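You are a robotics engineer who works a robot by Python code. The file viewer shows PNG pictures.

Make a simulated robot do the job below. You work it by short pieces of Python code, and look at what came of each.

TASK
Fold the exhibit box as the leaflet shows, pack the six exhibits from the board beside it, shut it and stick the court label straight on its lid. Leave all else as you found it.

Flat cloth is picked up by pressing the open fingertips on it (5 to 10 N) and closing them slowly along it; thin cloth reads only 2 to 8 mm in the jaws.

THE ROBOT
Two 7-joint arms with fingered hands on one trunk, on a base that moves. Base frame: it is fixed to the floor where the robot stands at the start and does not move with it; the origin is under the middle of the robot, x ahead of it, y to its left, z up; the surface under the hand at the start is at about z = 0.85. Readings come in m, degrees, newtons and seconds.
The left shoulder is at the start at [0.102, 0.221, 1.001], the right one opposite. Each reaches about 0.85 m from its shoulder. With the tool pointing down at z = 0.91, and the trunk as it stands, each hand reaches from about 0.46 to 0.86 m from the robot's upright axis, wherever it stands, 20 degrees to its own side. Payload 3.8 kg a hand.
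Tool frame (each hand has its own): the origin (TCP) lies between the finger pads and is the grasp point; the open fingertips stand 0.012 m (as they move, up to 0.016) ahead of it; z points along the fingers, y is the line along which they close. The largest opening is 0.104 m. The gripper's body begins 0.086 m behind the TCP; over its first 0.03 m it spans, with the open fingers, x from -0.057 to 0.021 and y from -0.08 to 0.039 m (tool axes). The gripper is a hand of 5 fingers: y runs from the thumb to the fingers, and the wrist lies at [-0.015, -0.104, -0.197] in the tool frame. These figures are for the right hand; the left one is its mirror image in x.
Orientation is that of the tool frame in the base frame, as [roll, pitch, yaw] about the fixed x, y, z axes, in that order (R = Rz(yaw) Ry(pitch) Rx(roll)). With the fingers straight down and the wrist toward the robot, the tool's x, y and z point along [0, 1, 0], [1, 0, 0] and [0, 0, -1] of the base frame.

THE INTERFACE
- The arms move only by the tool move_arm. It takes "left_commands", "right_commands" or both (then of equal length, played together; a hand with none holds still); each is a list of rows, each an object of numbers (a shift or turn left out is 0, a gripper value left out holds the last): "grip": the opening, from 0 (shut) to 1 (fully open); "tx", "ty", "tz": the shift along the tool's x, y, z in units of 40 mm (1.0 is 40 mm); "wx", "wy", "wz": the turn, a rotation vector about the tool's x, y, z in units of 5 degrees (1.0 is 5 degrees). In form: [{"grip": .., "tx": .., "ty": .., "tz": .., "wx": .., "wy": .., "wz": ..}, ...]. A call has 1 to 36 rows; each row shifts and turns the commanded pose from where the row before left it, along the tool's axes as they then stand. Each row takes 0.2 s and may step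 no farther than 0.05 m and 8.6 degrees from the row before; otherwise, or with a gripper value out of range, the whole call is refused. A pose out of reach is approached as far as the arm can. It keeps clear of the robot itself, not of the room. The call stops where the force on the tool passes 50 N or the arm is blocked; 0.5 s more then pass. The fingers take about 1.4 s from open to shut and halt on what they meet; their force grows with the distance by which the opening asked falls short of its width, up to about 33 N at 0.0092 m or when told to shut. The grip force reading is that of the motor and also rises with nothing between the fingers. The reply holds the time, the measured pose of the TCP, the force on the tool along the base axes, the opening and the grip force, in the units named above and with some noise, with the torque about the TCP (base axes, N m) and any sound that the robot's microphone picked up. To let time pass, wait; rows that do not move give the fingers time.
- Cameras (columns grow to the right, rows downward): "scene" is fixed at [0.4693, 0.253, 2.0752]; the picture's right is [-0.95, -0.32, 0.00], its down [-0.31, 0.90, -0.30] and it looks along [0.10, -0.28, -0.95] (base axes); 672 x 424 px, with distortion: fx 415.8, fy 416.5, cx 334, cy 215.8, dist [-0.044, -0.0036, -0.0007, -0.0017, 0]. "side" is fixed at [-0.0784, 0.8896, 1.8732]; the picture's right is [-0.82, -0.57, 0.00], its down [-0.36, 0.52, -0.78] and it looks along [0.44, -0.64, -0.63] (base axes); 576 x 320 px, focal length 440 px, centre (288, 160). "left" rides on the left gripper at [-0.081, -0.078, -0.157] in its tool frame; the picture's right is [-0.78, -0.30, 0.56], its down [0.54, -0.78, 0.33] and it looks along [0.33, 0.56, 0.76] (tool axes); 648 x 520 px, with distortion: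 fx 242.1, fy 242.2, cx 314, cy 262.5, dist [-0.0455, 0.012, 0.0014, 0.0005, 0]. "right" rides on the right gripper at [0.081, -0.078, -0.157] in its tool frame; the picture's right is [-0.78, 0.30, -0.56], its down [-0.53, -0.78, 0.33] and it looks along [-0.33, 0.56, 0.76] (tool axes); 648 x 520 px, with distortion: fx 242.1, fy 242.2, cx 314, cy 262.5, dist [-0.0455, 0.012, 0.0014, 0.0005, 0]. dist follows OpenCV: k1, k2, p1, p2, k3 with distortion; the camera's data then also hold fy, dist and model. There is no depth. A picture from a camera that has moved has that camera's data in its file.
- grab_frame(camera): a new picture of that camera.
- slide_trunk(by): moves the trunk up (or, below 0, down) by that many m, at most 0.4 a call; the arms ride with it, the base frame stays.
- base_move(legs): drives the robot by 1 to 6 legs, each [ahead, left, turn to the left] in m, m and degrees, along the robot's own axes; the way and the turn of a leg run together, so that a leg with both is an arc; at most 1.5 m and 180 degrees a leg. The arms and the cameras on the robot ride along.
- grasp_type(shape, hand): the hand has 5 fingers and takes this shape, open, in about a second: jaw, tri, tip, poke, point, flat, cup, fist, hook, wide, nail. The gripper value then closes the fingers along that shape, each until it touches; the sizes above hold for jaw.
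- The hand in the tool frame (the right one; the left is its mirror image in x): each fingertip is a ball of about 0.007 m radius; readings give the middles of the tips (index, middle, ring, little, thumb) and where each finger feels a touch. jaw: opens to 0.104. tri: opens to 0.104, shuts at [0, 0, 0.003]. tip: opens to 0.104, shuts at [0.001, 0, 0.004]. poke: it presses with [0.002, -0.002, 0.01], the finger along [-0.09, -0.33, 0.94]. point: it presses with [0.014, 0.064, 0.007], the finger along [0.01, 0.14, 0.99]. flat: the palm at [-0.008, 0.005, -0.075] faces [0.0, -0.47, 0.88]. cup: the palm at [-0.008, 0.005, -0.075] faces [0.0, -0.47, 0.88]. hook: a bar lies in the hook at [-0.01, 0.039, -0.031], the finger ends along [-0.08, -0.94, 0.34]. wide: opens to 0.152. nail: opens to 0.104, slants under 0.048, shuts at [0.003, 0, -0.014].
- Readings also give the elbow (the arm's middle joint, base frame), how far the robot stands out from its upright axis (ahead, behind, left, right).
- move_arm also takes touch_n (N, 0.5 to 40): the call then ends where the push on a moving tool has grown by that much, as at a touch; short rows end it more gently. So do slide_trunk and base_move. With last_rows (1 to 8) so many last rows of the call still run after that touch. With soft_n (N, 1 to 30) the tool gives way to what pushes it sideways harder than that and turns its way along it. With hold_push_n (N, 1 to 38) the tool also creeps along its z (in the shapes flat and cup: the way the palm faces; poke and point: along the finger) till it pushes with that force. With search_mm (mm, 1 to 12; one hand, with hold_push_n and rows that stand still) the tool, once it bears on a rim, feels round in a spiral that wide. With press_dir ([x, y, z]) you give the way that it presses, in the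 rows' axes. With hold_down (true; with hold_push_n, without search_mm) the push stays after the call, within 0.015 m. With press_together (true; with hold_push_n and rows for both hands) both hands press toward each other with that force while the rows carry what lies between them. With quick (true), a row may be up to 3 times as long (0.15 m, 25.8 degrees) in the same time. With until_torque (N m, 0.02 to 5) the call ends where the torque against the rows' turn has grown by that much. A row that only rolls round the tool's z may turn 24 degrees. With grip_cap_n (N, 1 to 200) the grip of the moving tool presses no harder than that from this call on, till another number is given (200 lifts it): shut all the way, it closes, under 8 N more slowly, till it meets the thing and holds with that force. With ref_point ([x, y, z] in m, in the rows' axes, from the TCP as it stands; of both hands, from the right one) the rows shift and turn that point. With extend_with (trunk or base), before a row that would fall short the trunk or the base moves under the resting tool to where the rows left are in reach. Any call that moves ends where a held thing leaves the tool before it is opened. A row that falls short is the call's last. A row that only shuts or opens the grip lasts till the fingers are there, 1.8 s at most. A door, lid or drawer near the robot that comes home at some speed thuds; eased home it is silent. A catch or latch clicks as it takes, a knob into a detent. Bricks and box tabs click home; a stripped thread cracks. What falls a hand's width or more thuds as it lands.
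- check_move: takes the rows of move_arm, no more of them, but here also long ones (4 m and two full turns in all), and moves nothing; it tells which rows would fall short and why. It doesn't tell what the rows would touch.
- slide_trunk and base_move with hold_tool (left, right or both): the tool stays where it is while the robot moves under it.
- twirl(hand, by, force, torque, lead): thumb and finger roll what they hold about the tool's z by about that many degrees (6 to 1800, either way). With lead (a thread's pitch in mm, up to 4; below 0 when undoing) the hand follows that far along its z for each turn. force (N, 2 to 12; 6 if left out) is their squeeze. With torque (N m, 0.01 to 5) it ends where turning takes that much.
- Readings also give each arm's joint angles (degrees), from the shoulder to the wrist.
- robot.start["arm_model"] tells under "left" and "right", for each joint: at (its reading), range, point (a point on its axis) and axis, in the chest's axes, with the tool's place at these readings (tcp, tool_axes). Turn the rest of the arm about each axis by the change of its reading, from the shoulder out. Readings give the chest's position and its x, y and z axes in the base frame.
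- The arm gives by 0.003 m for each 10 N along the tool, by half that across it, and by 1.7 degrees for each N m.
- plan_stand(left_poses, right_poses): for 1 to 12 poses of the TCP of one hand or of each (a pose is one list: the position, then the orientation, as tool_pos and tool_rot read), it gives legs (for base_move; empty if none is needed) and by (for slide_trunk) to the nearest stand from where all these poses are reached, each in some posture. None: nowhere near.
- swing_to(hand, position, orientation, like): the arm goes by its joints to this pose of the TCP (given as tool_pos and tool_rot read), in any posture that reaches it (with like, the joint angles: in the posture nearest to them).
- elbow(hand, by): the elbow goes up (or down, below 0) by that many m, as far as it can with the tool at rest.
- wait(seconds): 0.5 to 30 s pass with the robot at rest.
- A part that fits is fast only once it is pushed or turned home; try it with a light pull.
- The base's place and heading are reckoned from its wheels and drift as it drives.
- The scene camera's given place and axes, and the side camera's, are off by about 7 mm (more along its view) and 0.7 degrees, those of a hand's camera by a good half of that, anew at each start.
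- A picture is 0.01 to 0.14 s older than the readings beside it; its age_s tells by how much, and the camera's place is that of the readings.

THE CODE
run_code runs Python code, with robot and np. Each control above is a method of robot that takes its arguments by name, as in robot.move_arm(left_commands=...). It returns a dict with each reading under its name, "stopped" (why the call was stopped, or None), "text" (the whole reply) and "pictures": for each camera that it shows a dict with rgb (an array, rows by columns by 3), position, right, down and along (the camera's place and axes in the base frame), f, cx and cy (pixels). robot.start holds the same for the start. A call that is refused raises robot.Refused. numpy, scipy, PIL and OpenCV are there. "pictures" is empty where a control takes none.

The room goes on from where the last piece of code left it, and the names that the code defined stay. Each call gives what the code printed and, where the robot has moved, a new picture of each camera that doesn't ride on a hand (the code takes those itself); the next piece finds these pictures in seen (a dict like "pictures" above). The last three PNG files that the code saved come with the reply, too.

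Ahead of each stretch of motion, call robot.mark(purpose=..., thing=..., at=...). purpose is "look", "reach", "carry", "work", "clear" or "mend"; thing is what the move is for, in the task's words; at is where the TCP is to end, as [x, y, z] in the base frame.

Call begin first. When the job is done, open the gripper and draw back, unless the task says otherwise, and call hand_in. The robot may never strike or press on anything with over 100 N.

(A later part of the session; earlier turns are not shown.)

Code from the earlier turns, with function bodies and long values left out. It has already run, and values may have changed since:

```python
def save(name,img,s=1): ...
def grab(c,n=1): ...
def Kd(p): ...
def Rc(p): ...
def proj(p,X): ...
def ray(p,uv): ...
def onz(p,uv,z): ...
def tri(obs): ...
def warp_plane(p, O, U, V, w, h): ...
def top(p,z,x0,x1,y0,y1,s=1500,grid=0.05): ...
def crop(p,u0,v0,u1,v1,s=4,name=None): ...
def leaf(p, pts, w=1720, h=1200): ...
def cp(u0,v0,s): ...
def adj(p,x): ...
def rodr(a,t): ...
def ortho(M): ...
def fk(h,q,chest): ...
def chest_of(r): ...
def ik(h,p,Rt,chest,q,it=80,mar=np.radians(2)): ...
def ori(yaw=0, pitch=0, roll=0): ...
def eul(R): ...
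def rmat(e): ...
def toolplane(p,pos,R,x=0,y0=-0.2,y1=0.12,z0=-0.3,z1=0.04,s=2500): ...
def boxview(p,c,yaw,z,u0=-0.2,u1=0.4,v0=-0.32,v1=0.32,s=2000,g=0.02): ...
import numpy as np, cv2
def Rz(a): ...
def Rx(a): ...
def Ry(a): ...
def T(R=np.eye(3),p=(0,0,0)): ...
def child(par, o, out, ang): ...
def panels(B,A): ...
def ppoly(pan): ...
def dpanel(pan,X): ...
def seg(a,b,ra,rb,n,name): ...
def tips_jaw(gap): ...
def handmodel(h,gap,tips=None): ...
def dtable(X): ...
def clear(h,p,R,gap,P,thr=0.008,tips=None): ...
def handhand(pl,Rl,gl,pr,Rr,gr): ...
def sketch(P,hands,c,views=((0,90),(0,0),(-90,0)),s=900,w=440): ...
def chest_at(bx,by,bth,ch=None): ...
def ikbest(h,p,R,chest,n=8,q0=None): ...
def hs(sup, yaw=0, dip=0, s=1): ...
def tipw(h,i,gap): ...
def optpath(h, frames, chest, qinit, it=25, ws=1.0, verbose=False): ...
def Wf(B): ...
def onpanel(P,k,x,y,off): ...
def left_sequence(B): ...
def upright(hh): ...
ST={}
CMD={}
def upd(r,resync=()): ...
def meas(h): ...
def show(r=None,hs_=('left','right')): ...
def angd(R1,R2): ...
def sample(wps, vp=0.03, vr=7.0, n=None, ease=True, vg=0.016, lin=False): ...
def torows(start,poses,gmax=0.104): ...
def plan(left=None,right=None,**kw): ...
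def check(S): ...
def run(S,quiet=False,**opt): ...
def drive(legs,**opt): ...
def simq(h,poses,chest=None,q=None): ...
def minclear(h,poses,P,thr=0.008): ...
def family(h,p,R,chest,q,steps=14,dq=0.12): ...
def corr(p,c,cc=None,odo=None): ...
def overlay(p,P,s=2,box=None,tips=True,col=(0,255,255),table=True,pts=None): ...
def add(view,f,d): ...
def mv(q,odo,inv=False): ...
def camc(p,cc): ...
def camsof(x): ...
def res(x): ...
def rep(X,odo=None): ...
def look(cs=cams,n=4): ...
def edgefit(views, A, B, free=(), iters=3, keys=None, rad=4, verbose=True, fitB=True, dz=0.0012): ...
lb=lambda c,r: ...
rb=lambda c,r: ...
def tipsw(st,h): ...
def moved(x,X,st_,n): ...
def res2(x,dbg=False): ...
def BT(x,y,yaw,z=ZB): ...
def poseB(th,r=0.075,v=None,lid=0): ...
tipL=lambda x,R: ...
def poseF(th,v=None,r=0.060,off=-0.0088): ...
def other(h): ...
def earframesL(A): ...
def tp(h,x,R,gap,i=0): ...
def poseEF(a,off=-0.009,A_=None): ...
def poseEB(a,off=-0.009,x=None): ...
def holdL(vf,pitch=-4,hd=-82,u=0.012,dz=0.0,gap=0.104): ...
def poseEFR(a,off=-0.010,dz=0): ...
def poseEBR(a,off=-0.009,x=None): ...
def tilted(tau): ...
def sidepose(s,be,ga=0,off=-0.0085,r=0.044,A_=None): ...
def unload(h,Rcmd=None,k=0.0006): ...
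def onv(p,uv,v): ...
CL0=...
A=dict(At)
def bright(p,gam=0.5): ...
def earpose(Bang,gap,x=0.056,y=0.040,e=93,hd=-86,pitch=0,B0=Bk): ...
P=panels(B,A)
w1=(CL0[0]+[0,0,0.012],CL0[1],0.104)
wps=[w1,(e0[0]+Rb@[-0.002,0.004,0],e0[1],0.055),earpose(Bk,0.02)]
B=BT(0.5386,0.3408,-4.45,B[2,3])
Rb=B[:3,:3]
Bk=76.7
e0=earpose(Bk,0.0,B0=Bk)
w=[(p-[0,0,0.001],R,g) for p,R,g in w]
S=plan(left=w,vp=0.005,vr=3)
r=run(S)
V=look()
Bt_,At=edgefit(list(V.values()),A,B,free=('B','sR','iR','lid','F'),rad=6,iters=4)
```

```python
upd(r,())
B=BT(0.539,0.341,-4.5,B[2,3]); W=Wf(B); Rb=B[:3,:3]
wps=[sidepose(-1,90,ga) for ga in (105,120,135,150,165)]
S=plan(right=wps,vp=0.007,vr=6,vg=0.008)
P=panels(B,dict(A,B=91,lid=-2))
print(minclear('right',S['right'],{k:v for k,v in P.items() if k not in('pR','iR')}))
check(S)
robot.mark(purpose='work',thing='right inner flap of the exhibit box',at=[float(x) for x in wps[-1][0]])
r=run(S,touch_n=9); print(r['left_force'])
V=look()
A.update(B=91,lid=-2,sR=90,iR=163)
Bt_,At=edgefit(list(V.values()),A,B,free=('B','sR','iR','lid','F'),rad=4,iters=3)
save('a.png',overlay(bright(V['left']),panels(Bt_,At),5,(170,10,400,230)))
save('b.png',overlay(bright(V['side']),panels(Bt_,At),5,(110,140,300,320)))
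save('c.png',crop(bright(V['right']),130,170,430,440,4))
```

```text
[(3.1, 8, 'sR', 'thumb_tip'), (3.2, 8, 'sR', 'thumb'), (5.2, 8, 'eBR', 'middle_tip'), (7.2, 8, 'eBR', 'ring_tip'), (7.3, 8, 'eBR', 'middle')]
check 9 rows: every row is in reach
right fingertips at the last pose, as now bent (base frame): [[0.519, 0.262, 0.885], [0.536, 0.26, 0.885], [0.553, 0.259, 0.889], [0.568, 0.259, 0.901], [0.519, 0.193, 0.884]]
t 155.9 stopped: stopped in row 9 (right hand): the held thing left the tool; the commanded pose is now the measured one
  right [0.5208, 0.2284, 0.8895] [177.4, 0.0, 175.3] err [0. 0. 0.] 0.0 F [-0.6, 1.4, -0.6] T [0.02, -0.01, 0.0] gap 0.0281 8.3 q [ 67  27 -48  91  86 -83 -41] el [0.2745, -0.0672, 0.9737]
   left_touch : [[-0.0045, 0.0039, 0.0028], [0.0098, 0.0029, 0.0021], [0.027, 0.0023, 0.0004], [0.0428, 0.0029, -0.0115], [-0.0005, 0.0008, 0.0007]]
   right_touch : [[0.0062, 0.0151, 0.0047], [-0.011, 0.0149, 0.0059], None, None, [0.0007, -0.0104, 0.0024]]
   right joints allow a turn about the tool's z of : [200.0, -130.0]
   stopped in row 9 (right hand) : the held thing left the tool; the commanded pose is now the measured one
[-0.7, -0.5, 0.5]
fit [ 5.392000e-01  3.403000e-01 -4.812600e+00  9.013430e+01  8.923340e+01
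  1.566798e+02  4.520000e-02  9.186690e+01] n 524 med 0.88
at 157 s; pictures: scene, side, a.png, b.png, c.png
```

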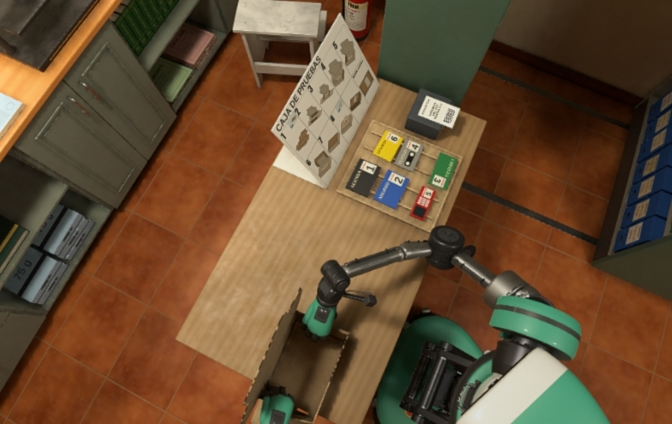

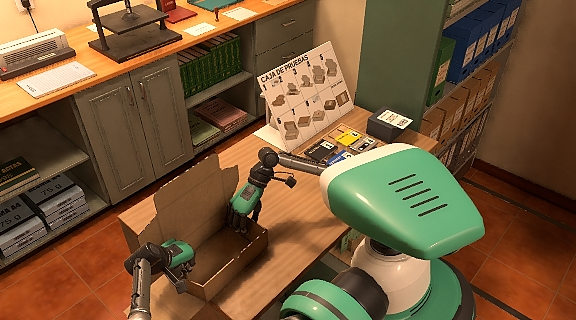

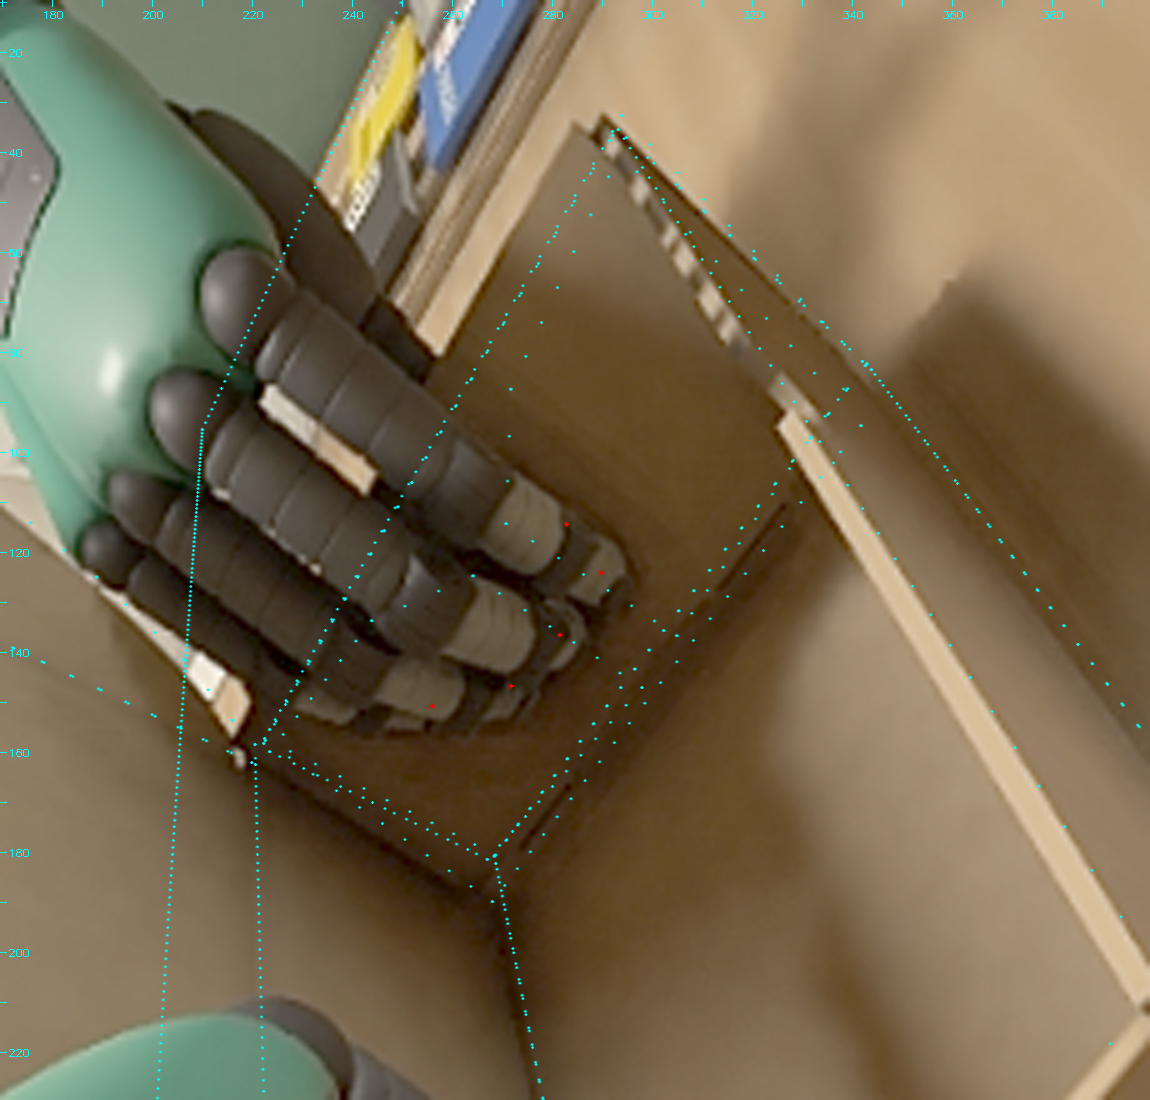

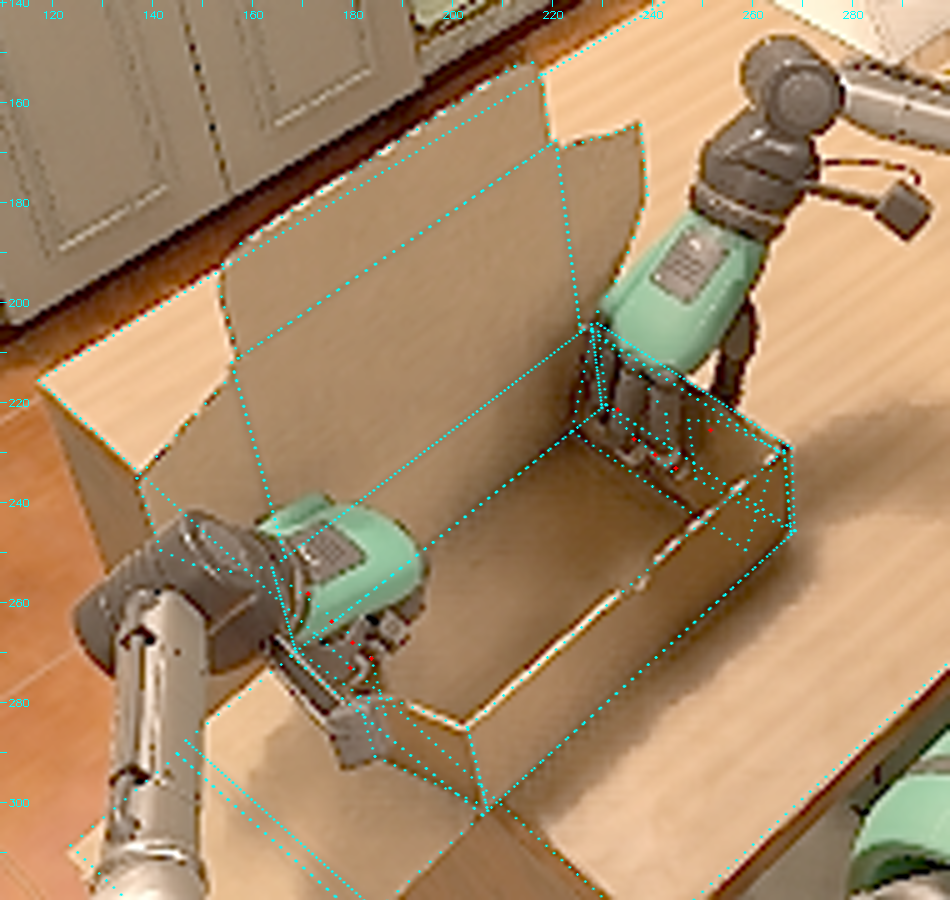

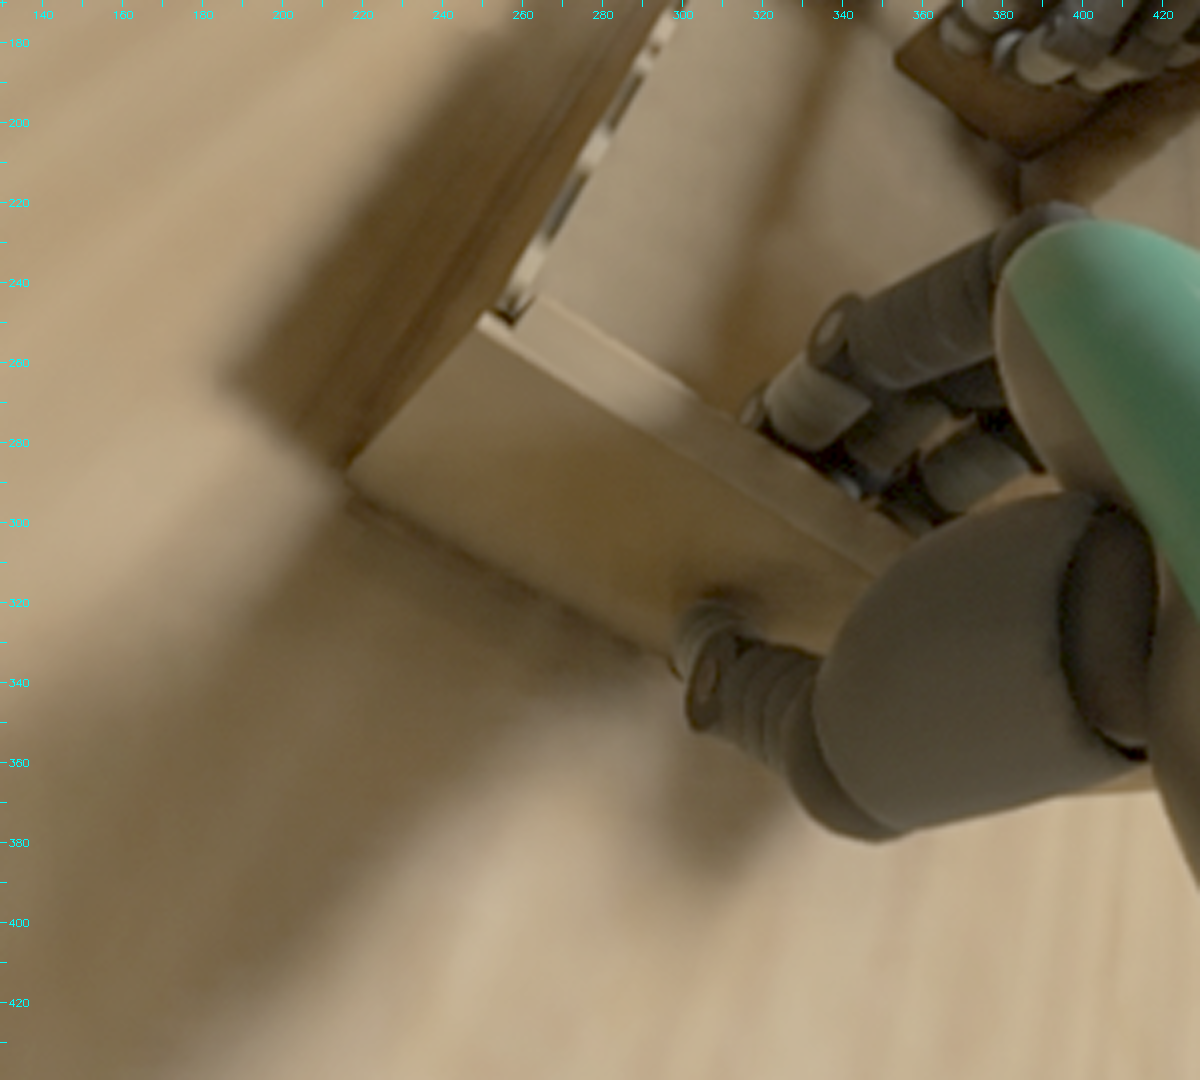

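```python
p,R,g=sidepose(-1,90,178)
print((p-B[:3,3])@Rb,(CMD['right'][0]-B[:3,3])@Rb,CMD['right'][2])
S=plan(right=[(p,R,0.010)],vp=0.003,vg=0.004)
S['right']+=[(p,R,0.004)]
r=run(S,grip_cap_n=25); print(r['left_force']); print(r['text'][-700:])
```

```text
[-0.008      -0.11951211  0.0329884 ] [-0.0093094  -0.11368085  0.0378    ] 0.023559694526006793
t 158.3 stopped: None
  right [0.5216, 0.2219, 0.886] [179.5, 0.2, 175.5] err [-0.  -0.6  1.3] 0.3 F [0.9, -0.9, 2.4] T [0.02, 0.05, 0.12] gap 0.0135 25.2 q [ 68  27 -49  91  84 -84 -41] el [0.2769, -0.0681, 0.9749]
   left_touch : [[-0.0079, 0.0038, 0.0029], [0.0101, 0.0016, 0.002], [0.0271, 0.0009, -0.0007], None, [-0.0007, -0.0001, 0.0008]]
   right_touch : [[0.0057, 0.0084, 0.0035], [-0.0109, 0.0086, 0.0027], [-0.0268, 0.0088, 0.0005], [-0.043, 0.0071, -0.0125], [0.0008, -0.0006, 0.0001]]
   right joints allow a turn about the tool's z of : [200.0, -130.0]
[1.6, 1.8, 1.5]
7, 0.0028], [-0.0107, 0.0131, 0.0022], [-0.0267, 0.0135, 0.0], [-0.0426, 0.013, -0.0123], [0.0007, -0.005, -0.0003]]
right_touch: [[0.0057, 0.0084, 0.0035], [-0.0109, 0.0086, 0.0027], [-0.0268, 0.0088, 0.0005], [-0.043, 0.0071, -0.0125], [0.0008, -0.0006, 0.0001]]
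right_joint angles: [68.0, 26.8, -49.2, 91.2, 84.5, -83.9, -41.2]
right_elbow: [0.2769, -0.0681, 0.9749]
right joints allow a turn about the tool's z of: [200.0, -130.0]
trunk travel left (down, up): [-0.187, 0.269]
robot x, y, heading: [0.0167, 0.2948, -6.7]
stands out: [0.584, 0.324, 0.546, 0.412]
chest position: [0.0415, 0.2944, 1.1129]
chest axes: [[0.9751, -0.1167, -0.1889], [0.1188, 0.9929, -0.0001], [0.1875, -0.0223, 0.982]]
at 158 s; pictures: scene, side
```

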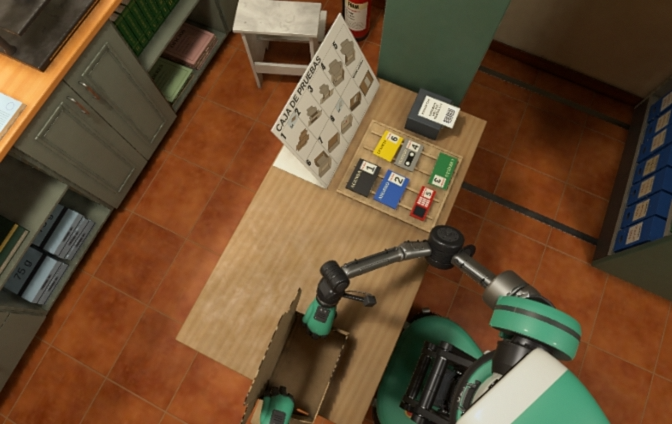

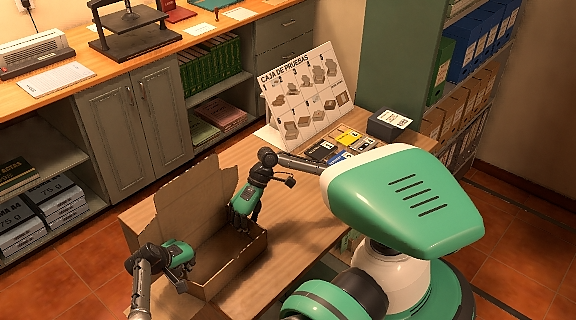

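```python
print(r['text'])
V=look(n=8)
A.update(iR=178,B=90,lid=0)
Bt_,At=edgefit(list(V.values()),A,B,free=('B','F'),rad=4,iters=3)
save('a.png',crop(bright(V['left'],0.4),190,10,390,210,6))
save('b.png',overlay(bright(V['left'],0.4),panels(Bt_,At),6,(190,10,390,210)))
save('c.png',crop(bright(V['right']),130,170,430,440,4))
```

```text
time_s: 158.3
left_tool_pos: [0.5711, 0.4553, 0.8879]
left_tool_rot: [178.7, -14.2, -0.2]
left_force: [1.6, 1.8, 1.5]
left_ft_torque: [-0.02, -0.04, 0.07]
left_finger_gap: 0.0062
left_gripper_force: 20.2
left_shape: jaw
left_fingertips: [[-0.0088, 0.0064, 0.0033], [0.0105, 0.0083, 0.0024], [0.0268, 0.0061, -0.0008], [0.0436, 0.0074, -0.0114], [-0.0019, -0.0053, 0.0008]]
left_touch: [[-0.0079, 0.0038, 0.0029], [0.0101, 0.0016, 0.002], [0.0271, 0.0009, -0.0007], -, [-0.0007, -0.0001, 0.0008]]
left_joint angles: [-45.4, 117.9, 44.5, 102.3, 134.8, -42.0, -74.6]
left_elbow: [0.275, 0.7407, 1.1716]
right_tool_pos: [0.5216, 0.2219, 0.886]
right_tool_rot: [179.5, 0.2, 175.5]
right_force: [0.9, -0.9, 2.4]
right_ft_torque: [0.02, 0.05, 0.12]
right_finger_gap: 0.0135
right_gripper_force: 25.2
right_shape: jaw
right_fingertips: [[0.0068, 0.0117, 0.0028], [-0.0107, 0.0131, 0.0022], [-0.0267, 0.0135, 0.0], [-0.0426, 0.013, -0.0123], [0.0007, -0.005, -0.0003]]
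right_touch: [[0.0057, 0.0084, 0.0035], [-0.0109, 0.0086, 0.0027], [-0.0268, 0.0088, 0.0005], [-0.043, 0.0071, -0.0125], [0.0008, -0.0006, 0.0001]]
right_joint angles: [68.0, 26.8, -49.2, 91.2, 84.5, -83.9, -41.2]
right_elbow: [0.2769, -0.0681, 0.9749]
right joints allow a turn about the tool's z of: [200.0, -130.0]
trunk travel left (down, up): [-0.187, 0.269]
robot x, y, heading: [0.0167, 0.2948, -6.7]
stands out: [0.584, 0.324, 0.546, 0.412]
chest position: [0.0415, 0.2944, 1.1129]
chest axes: [[0.9751, -0.1167, -0.1889], [0.1188, 0.9929, -0.0001], [0.1875, -0.0223, 0.982]]
fit [ 0.5398  0.3415 -4.1716 90.8006 90.7477] n 530 med 0.89
at 158 s; pictures: a.png, b.png, c.png
```

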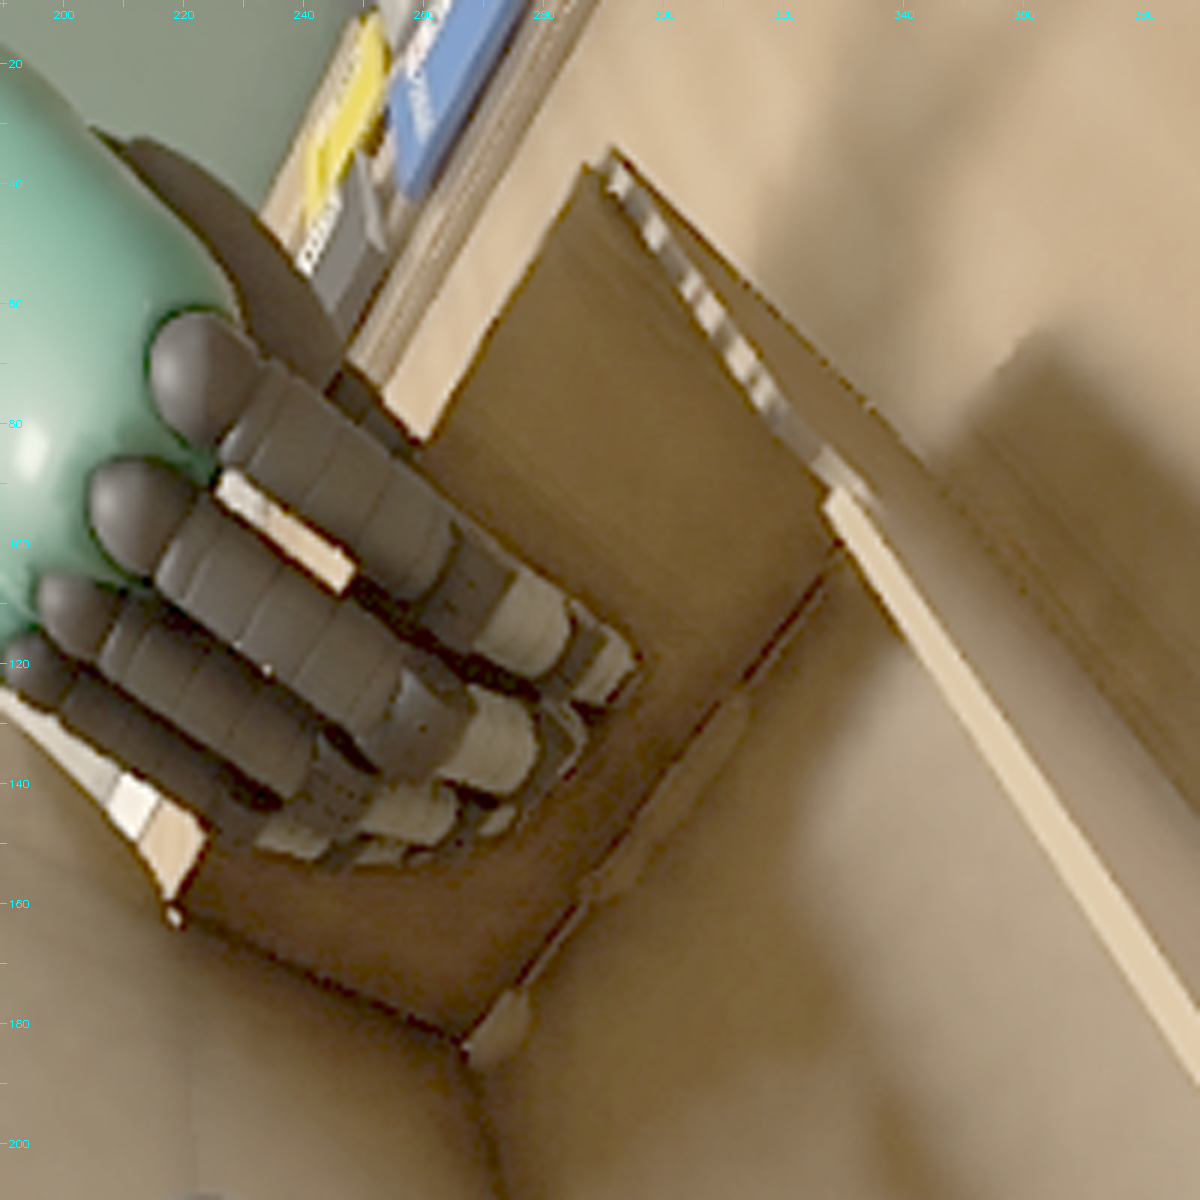

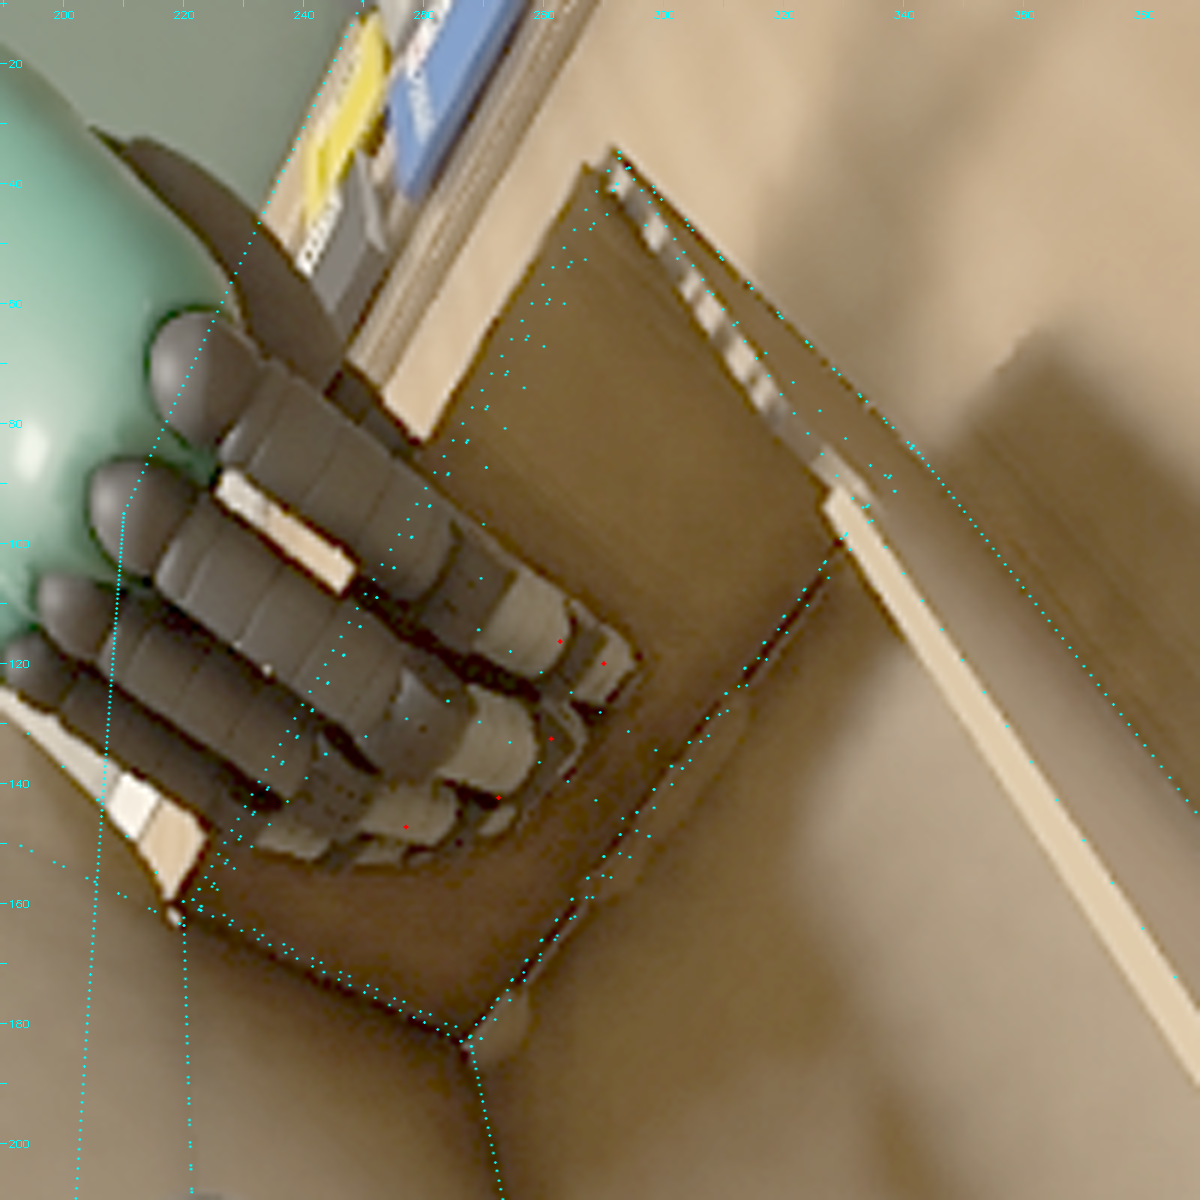

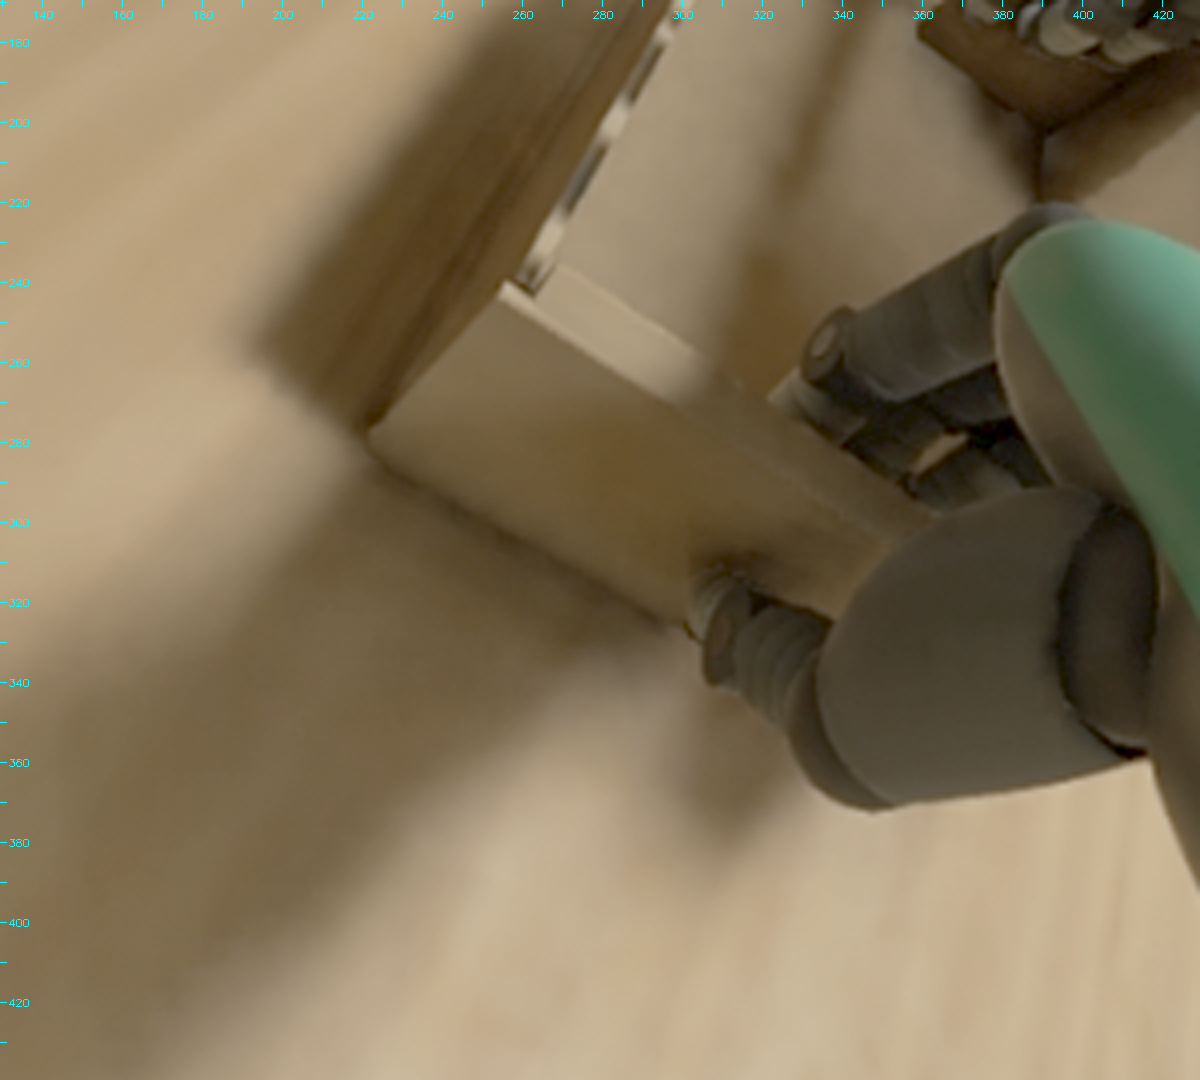

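```python
A3=dict(At); A3.update(sR=90,iR=180)
P=panels(Bt_,A3)
save('a.png',overlay(bright(V['right']),{k:P[k] for k in('base','F','sR','pR')},6,(190,190,390,370)))
save('b.png',crop(bright(V['scene']),270,280,370,360,10))
print(ST['right_touch'], meas('right'))
for k in (0,4): print((np.array(ST['right_touch'][k])@meas('right')[1].T+meas('right')[0]-Bt_[:3,3])@Bt_[:3,:3])
```

```text
[[0.0057, 0.0084, 0.0035], [-0.0109, 0.0086, 0.0027], [-0.0268, 0.0088, 0.0005], [-0.043, 0.0071, -0.0125], [0.0008, -0.0006, 0.0001]] (array([0.5216, 0.2219, 0.886 ]), array([[-0.99691126,  0.07842574,  0.00416443],
       [ 0.07845862,  0.99688176,  0.00842577],
       [-0.00349065,  0.00872648, -0.99995583]]))
[-0.01510924 -0.11218393  0.03085356]
[-0.01027271 -0.12124114  0.03419198]
at 158 s; pictures: a.png, b.png
```

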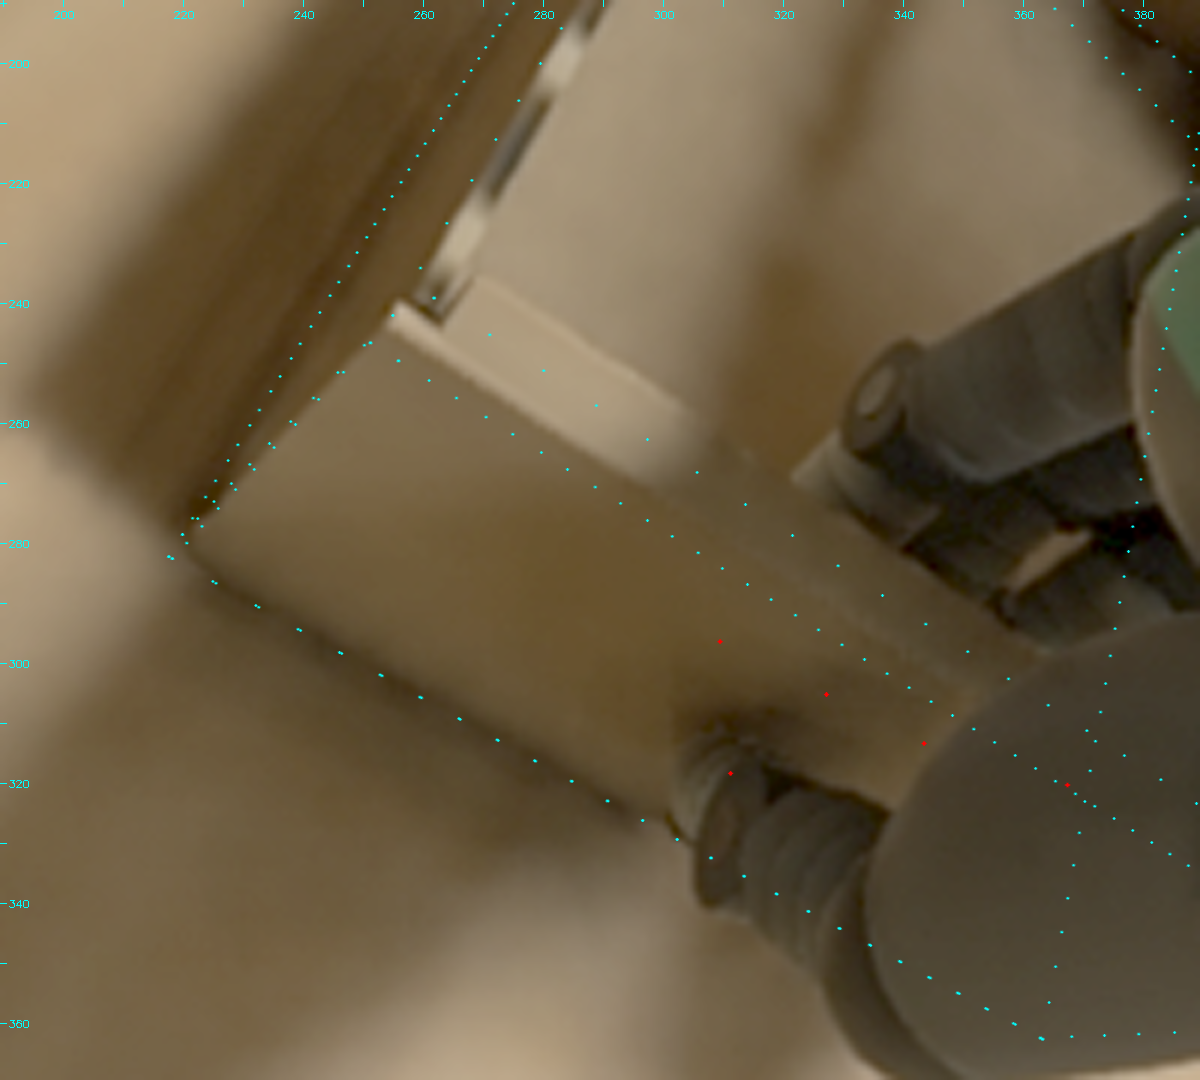

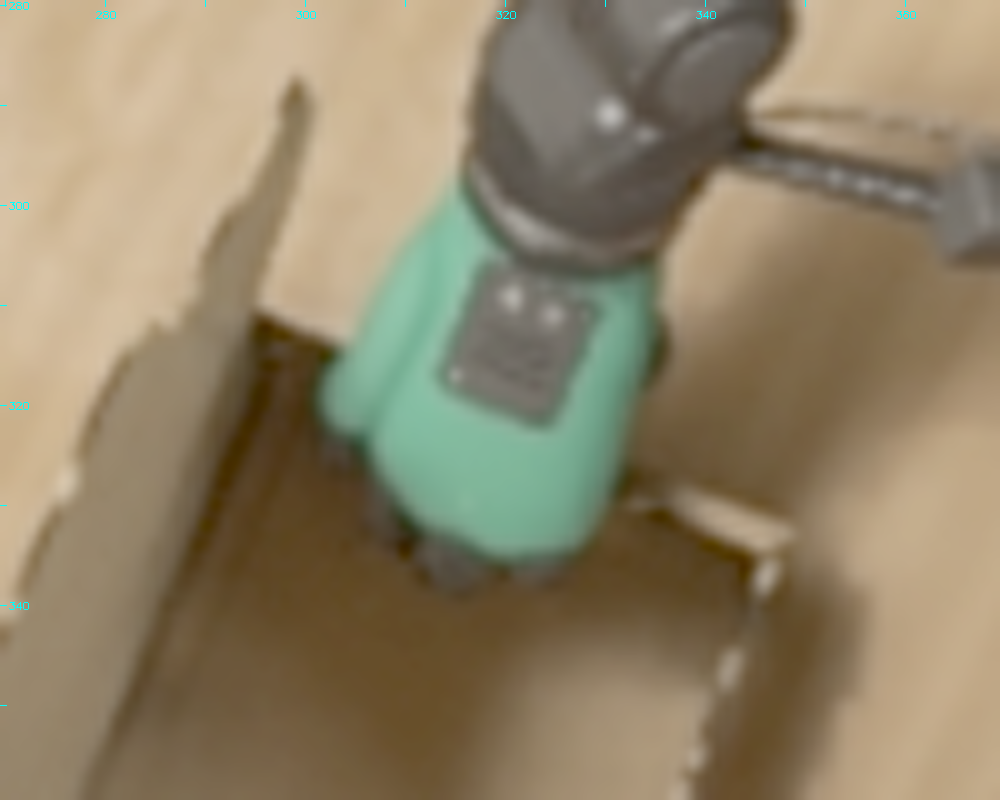

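```python
p,R,g=CMD['right']
robot.mark(purpose='clear',thing='right side wall of the exhibit box',at=[float(x) for x in p+Rb@[0,0.011,0]])
S=plan(right=[(p+Rb@[0,0.002,0],R,0.02),(p+Rb@[0,0.011,0.0],R,0.045)],vp=0.005,vg=0.010)
r=run(S); print(r['left_force'])
V=look(n=8)
save('a.png',crop(bright(V['left'],0.4),190,10,390,210,6))
save('c.png',crop(bright(V['right']),130,170,430,440,4))
```

```text
t 160.0 stopped: None
  right [0.523, 0.233, 0.886] [179.5, 0.1, 175.4] err [ 0.5 -0.5  1.3] 0.2 F [0.5, 0.1, 0.9] T [0.04, 0.01, 0.02] gap 0.0464 0.0 q [ 68  25 -50  90  84 -84 -40] el [0.2832, -0.0607, 0.9771]
   left_touch : [[-0.0106, 0.002, 0.0033], [0.0101, 0.0006, 0.0024], [0.0275, 0.0007, -0.0005], [0.0417, 0.0003, -0.0121], [-0.0016, -0.0007, 0.0009]]
   right_touch : [[0.0064, 0.0268, 0.0073], [-0.0112, 0.0258, 0.0069], None, None, None]
   right joints allow a turn about the tool's z of : [220.0, -130.0]
[-0.2, 0.6, 2.4]
at 160 s; pictures: scene, side, a.png, c.png
```

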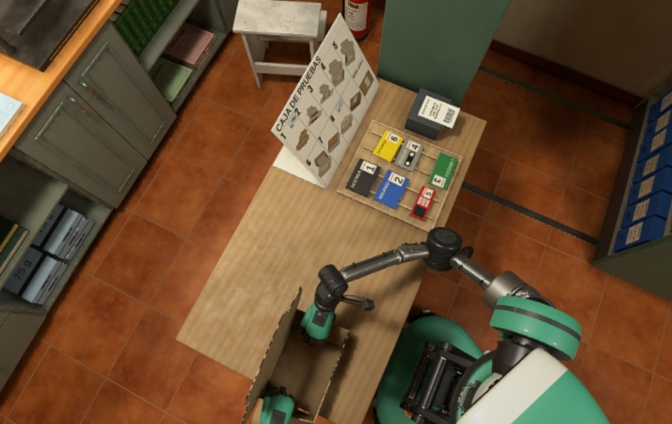

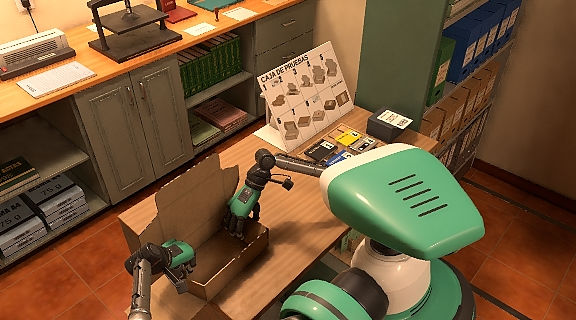

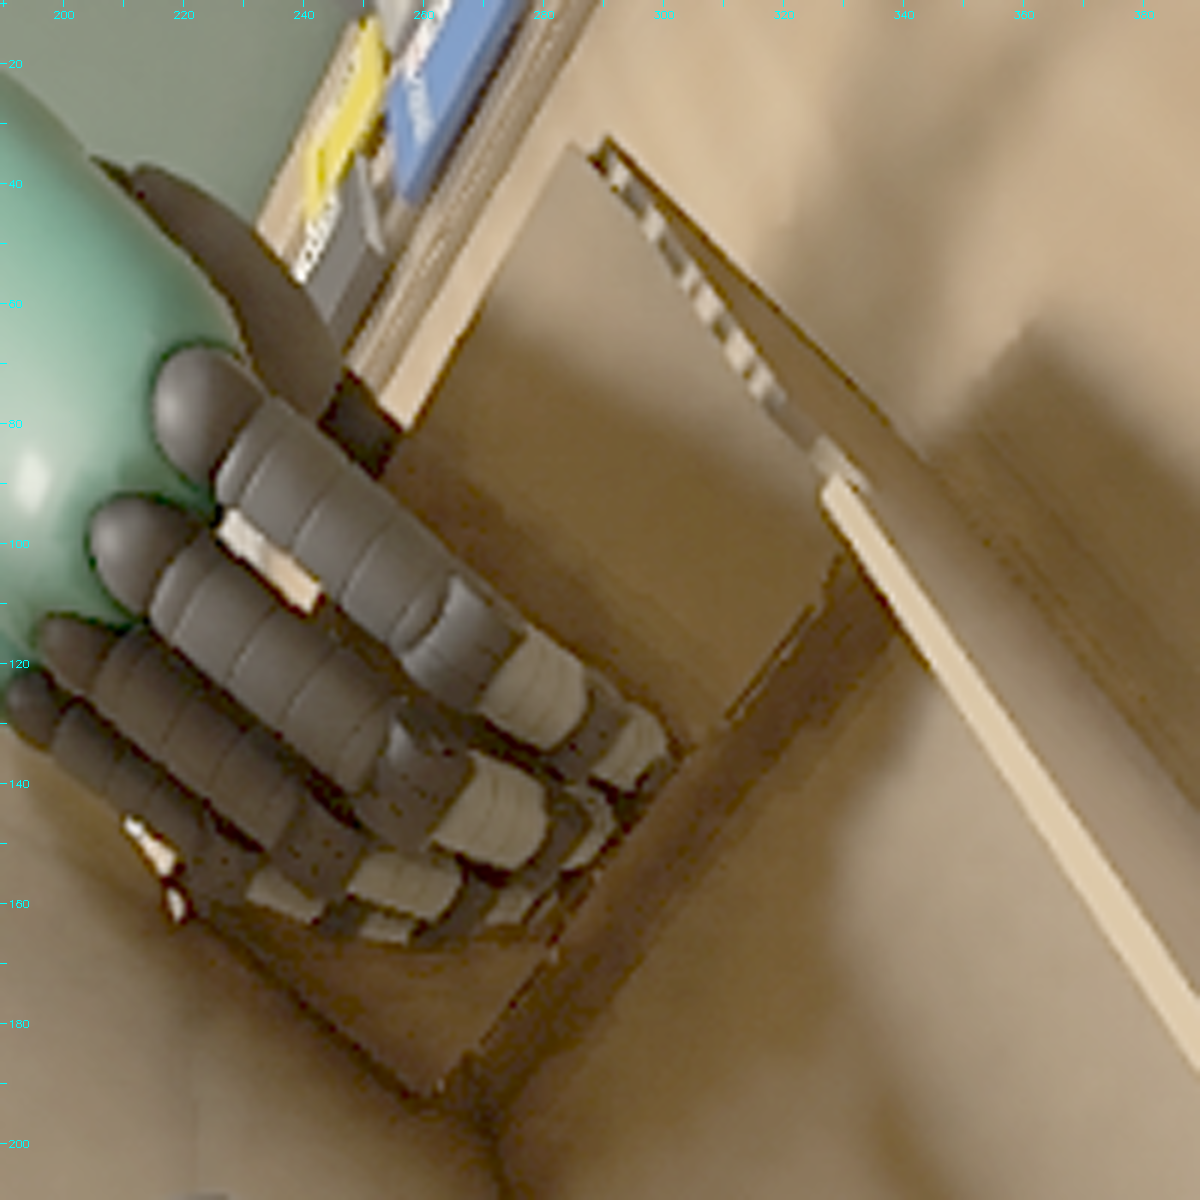

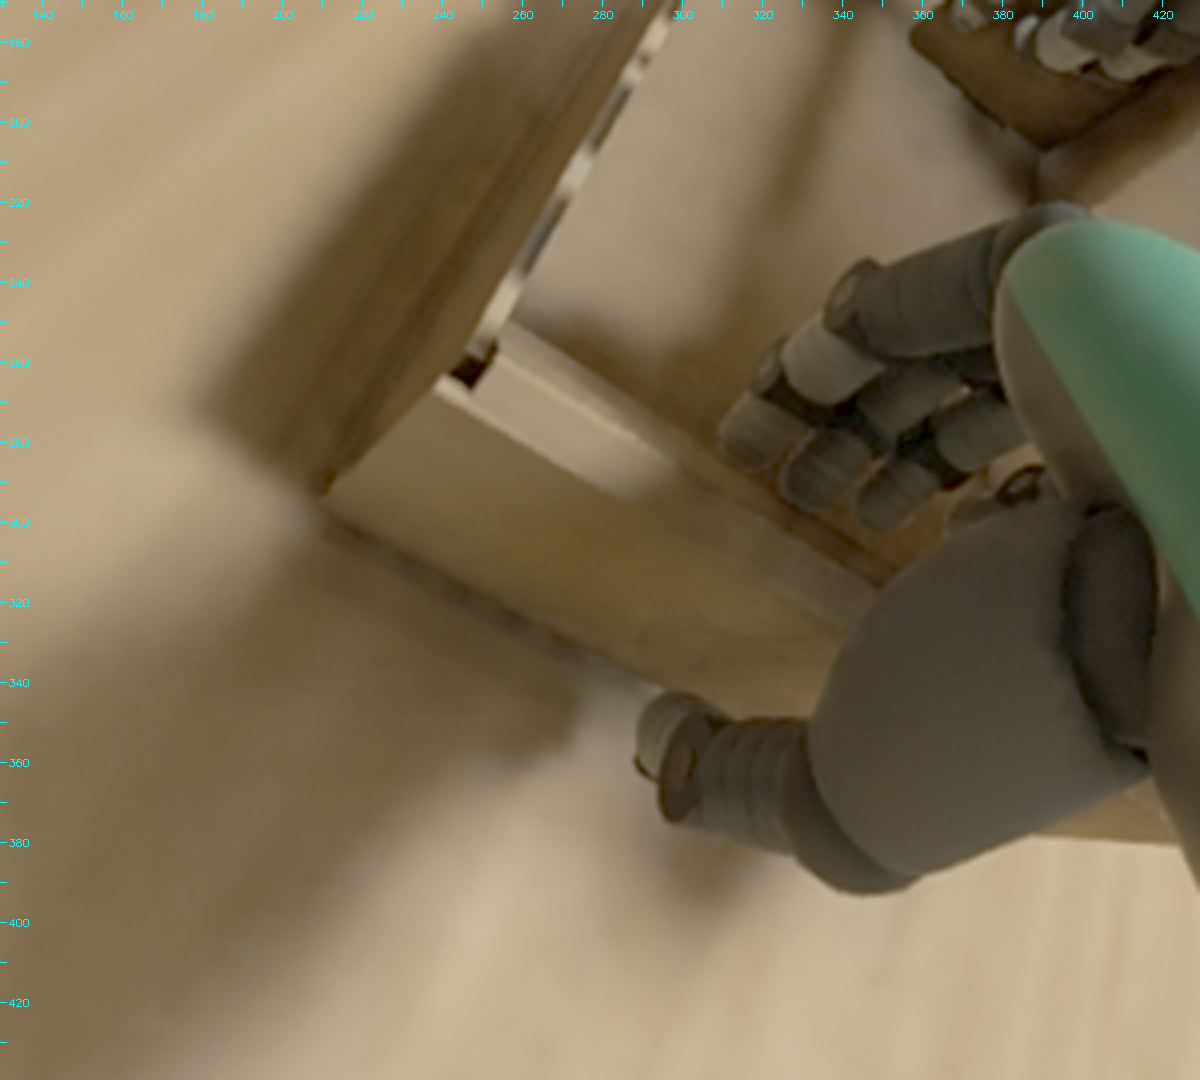

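```python
p,R,g=sidepose(-1,90,178)
p=p+Rb@[0,-0.001,0]
robot.mark(purpose='work',thing='tabs of the right inner flap',at=[float(x) for x in p-[0,0,0.012]])
S=plan(right=[(p+Rb@[0,0.006,-0.002],R,0.028),(p+Rb@[0,0.002,-0.007],R,0.018),(p-[0,0,0.011],R,0.013)],vp=0.004,vg=0.0035)
print(len(S['right']))
r=run(S,grip_cap_n=25); print(r['left_force'])
V=look(n=8)
save('a.png',crop(bright(V['left'],0.4),230,70,370,210,8))
save('c.png',crop(bright(V['right']),130,170,430,440,4))
```

```text
11
t 162.9 stopped: None
  right [0.5222, 0.2213, 0.8781] [179.4, 0.2, 175.4] err [ 0.6 -0.2  4.4] 0.4 F [0.1, -3.9, 4.5] T [-0.03, 0.02, 0.0] gap 0.0184 18.0 q [ 67  27 -49  91  84 -83 -42] el [0.2745, -0.0688, 0.9703]
   left_touch : [[-0.0062, 0.0011, 0.003], [0.0105, 0.0026, 0.0021], [0.0264, 0.0007, 0.0008], [0.0422, 0.002, -0.0122], [0.0004, -0.0007, 0.0011]]
   right_touch : [[0.0062, 0.0079, 0.0017], [-0.0124, 0.008, 0.0023], None, None, [0.0009, -0.0019, -0.0001]]
   right joints allow a turn about the tool's z of : [200.0, -130.0]
[0.2, 0.7, 1.1]
at 163 s; pictures: scene, side, a.png, c.png
```

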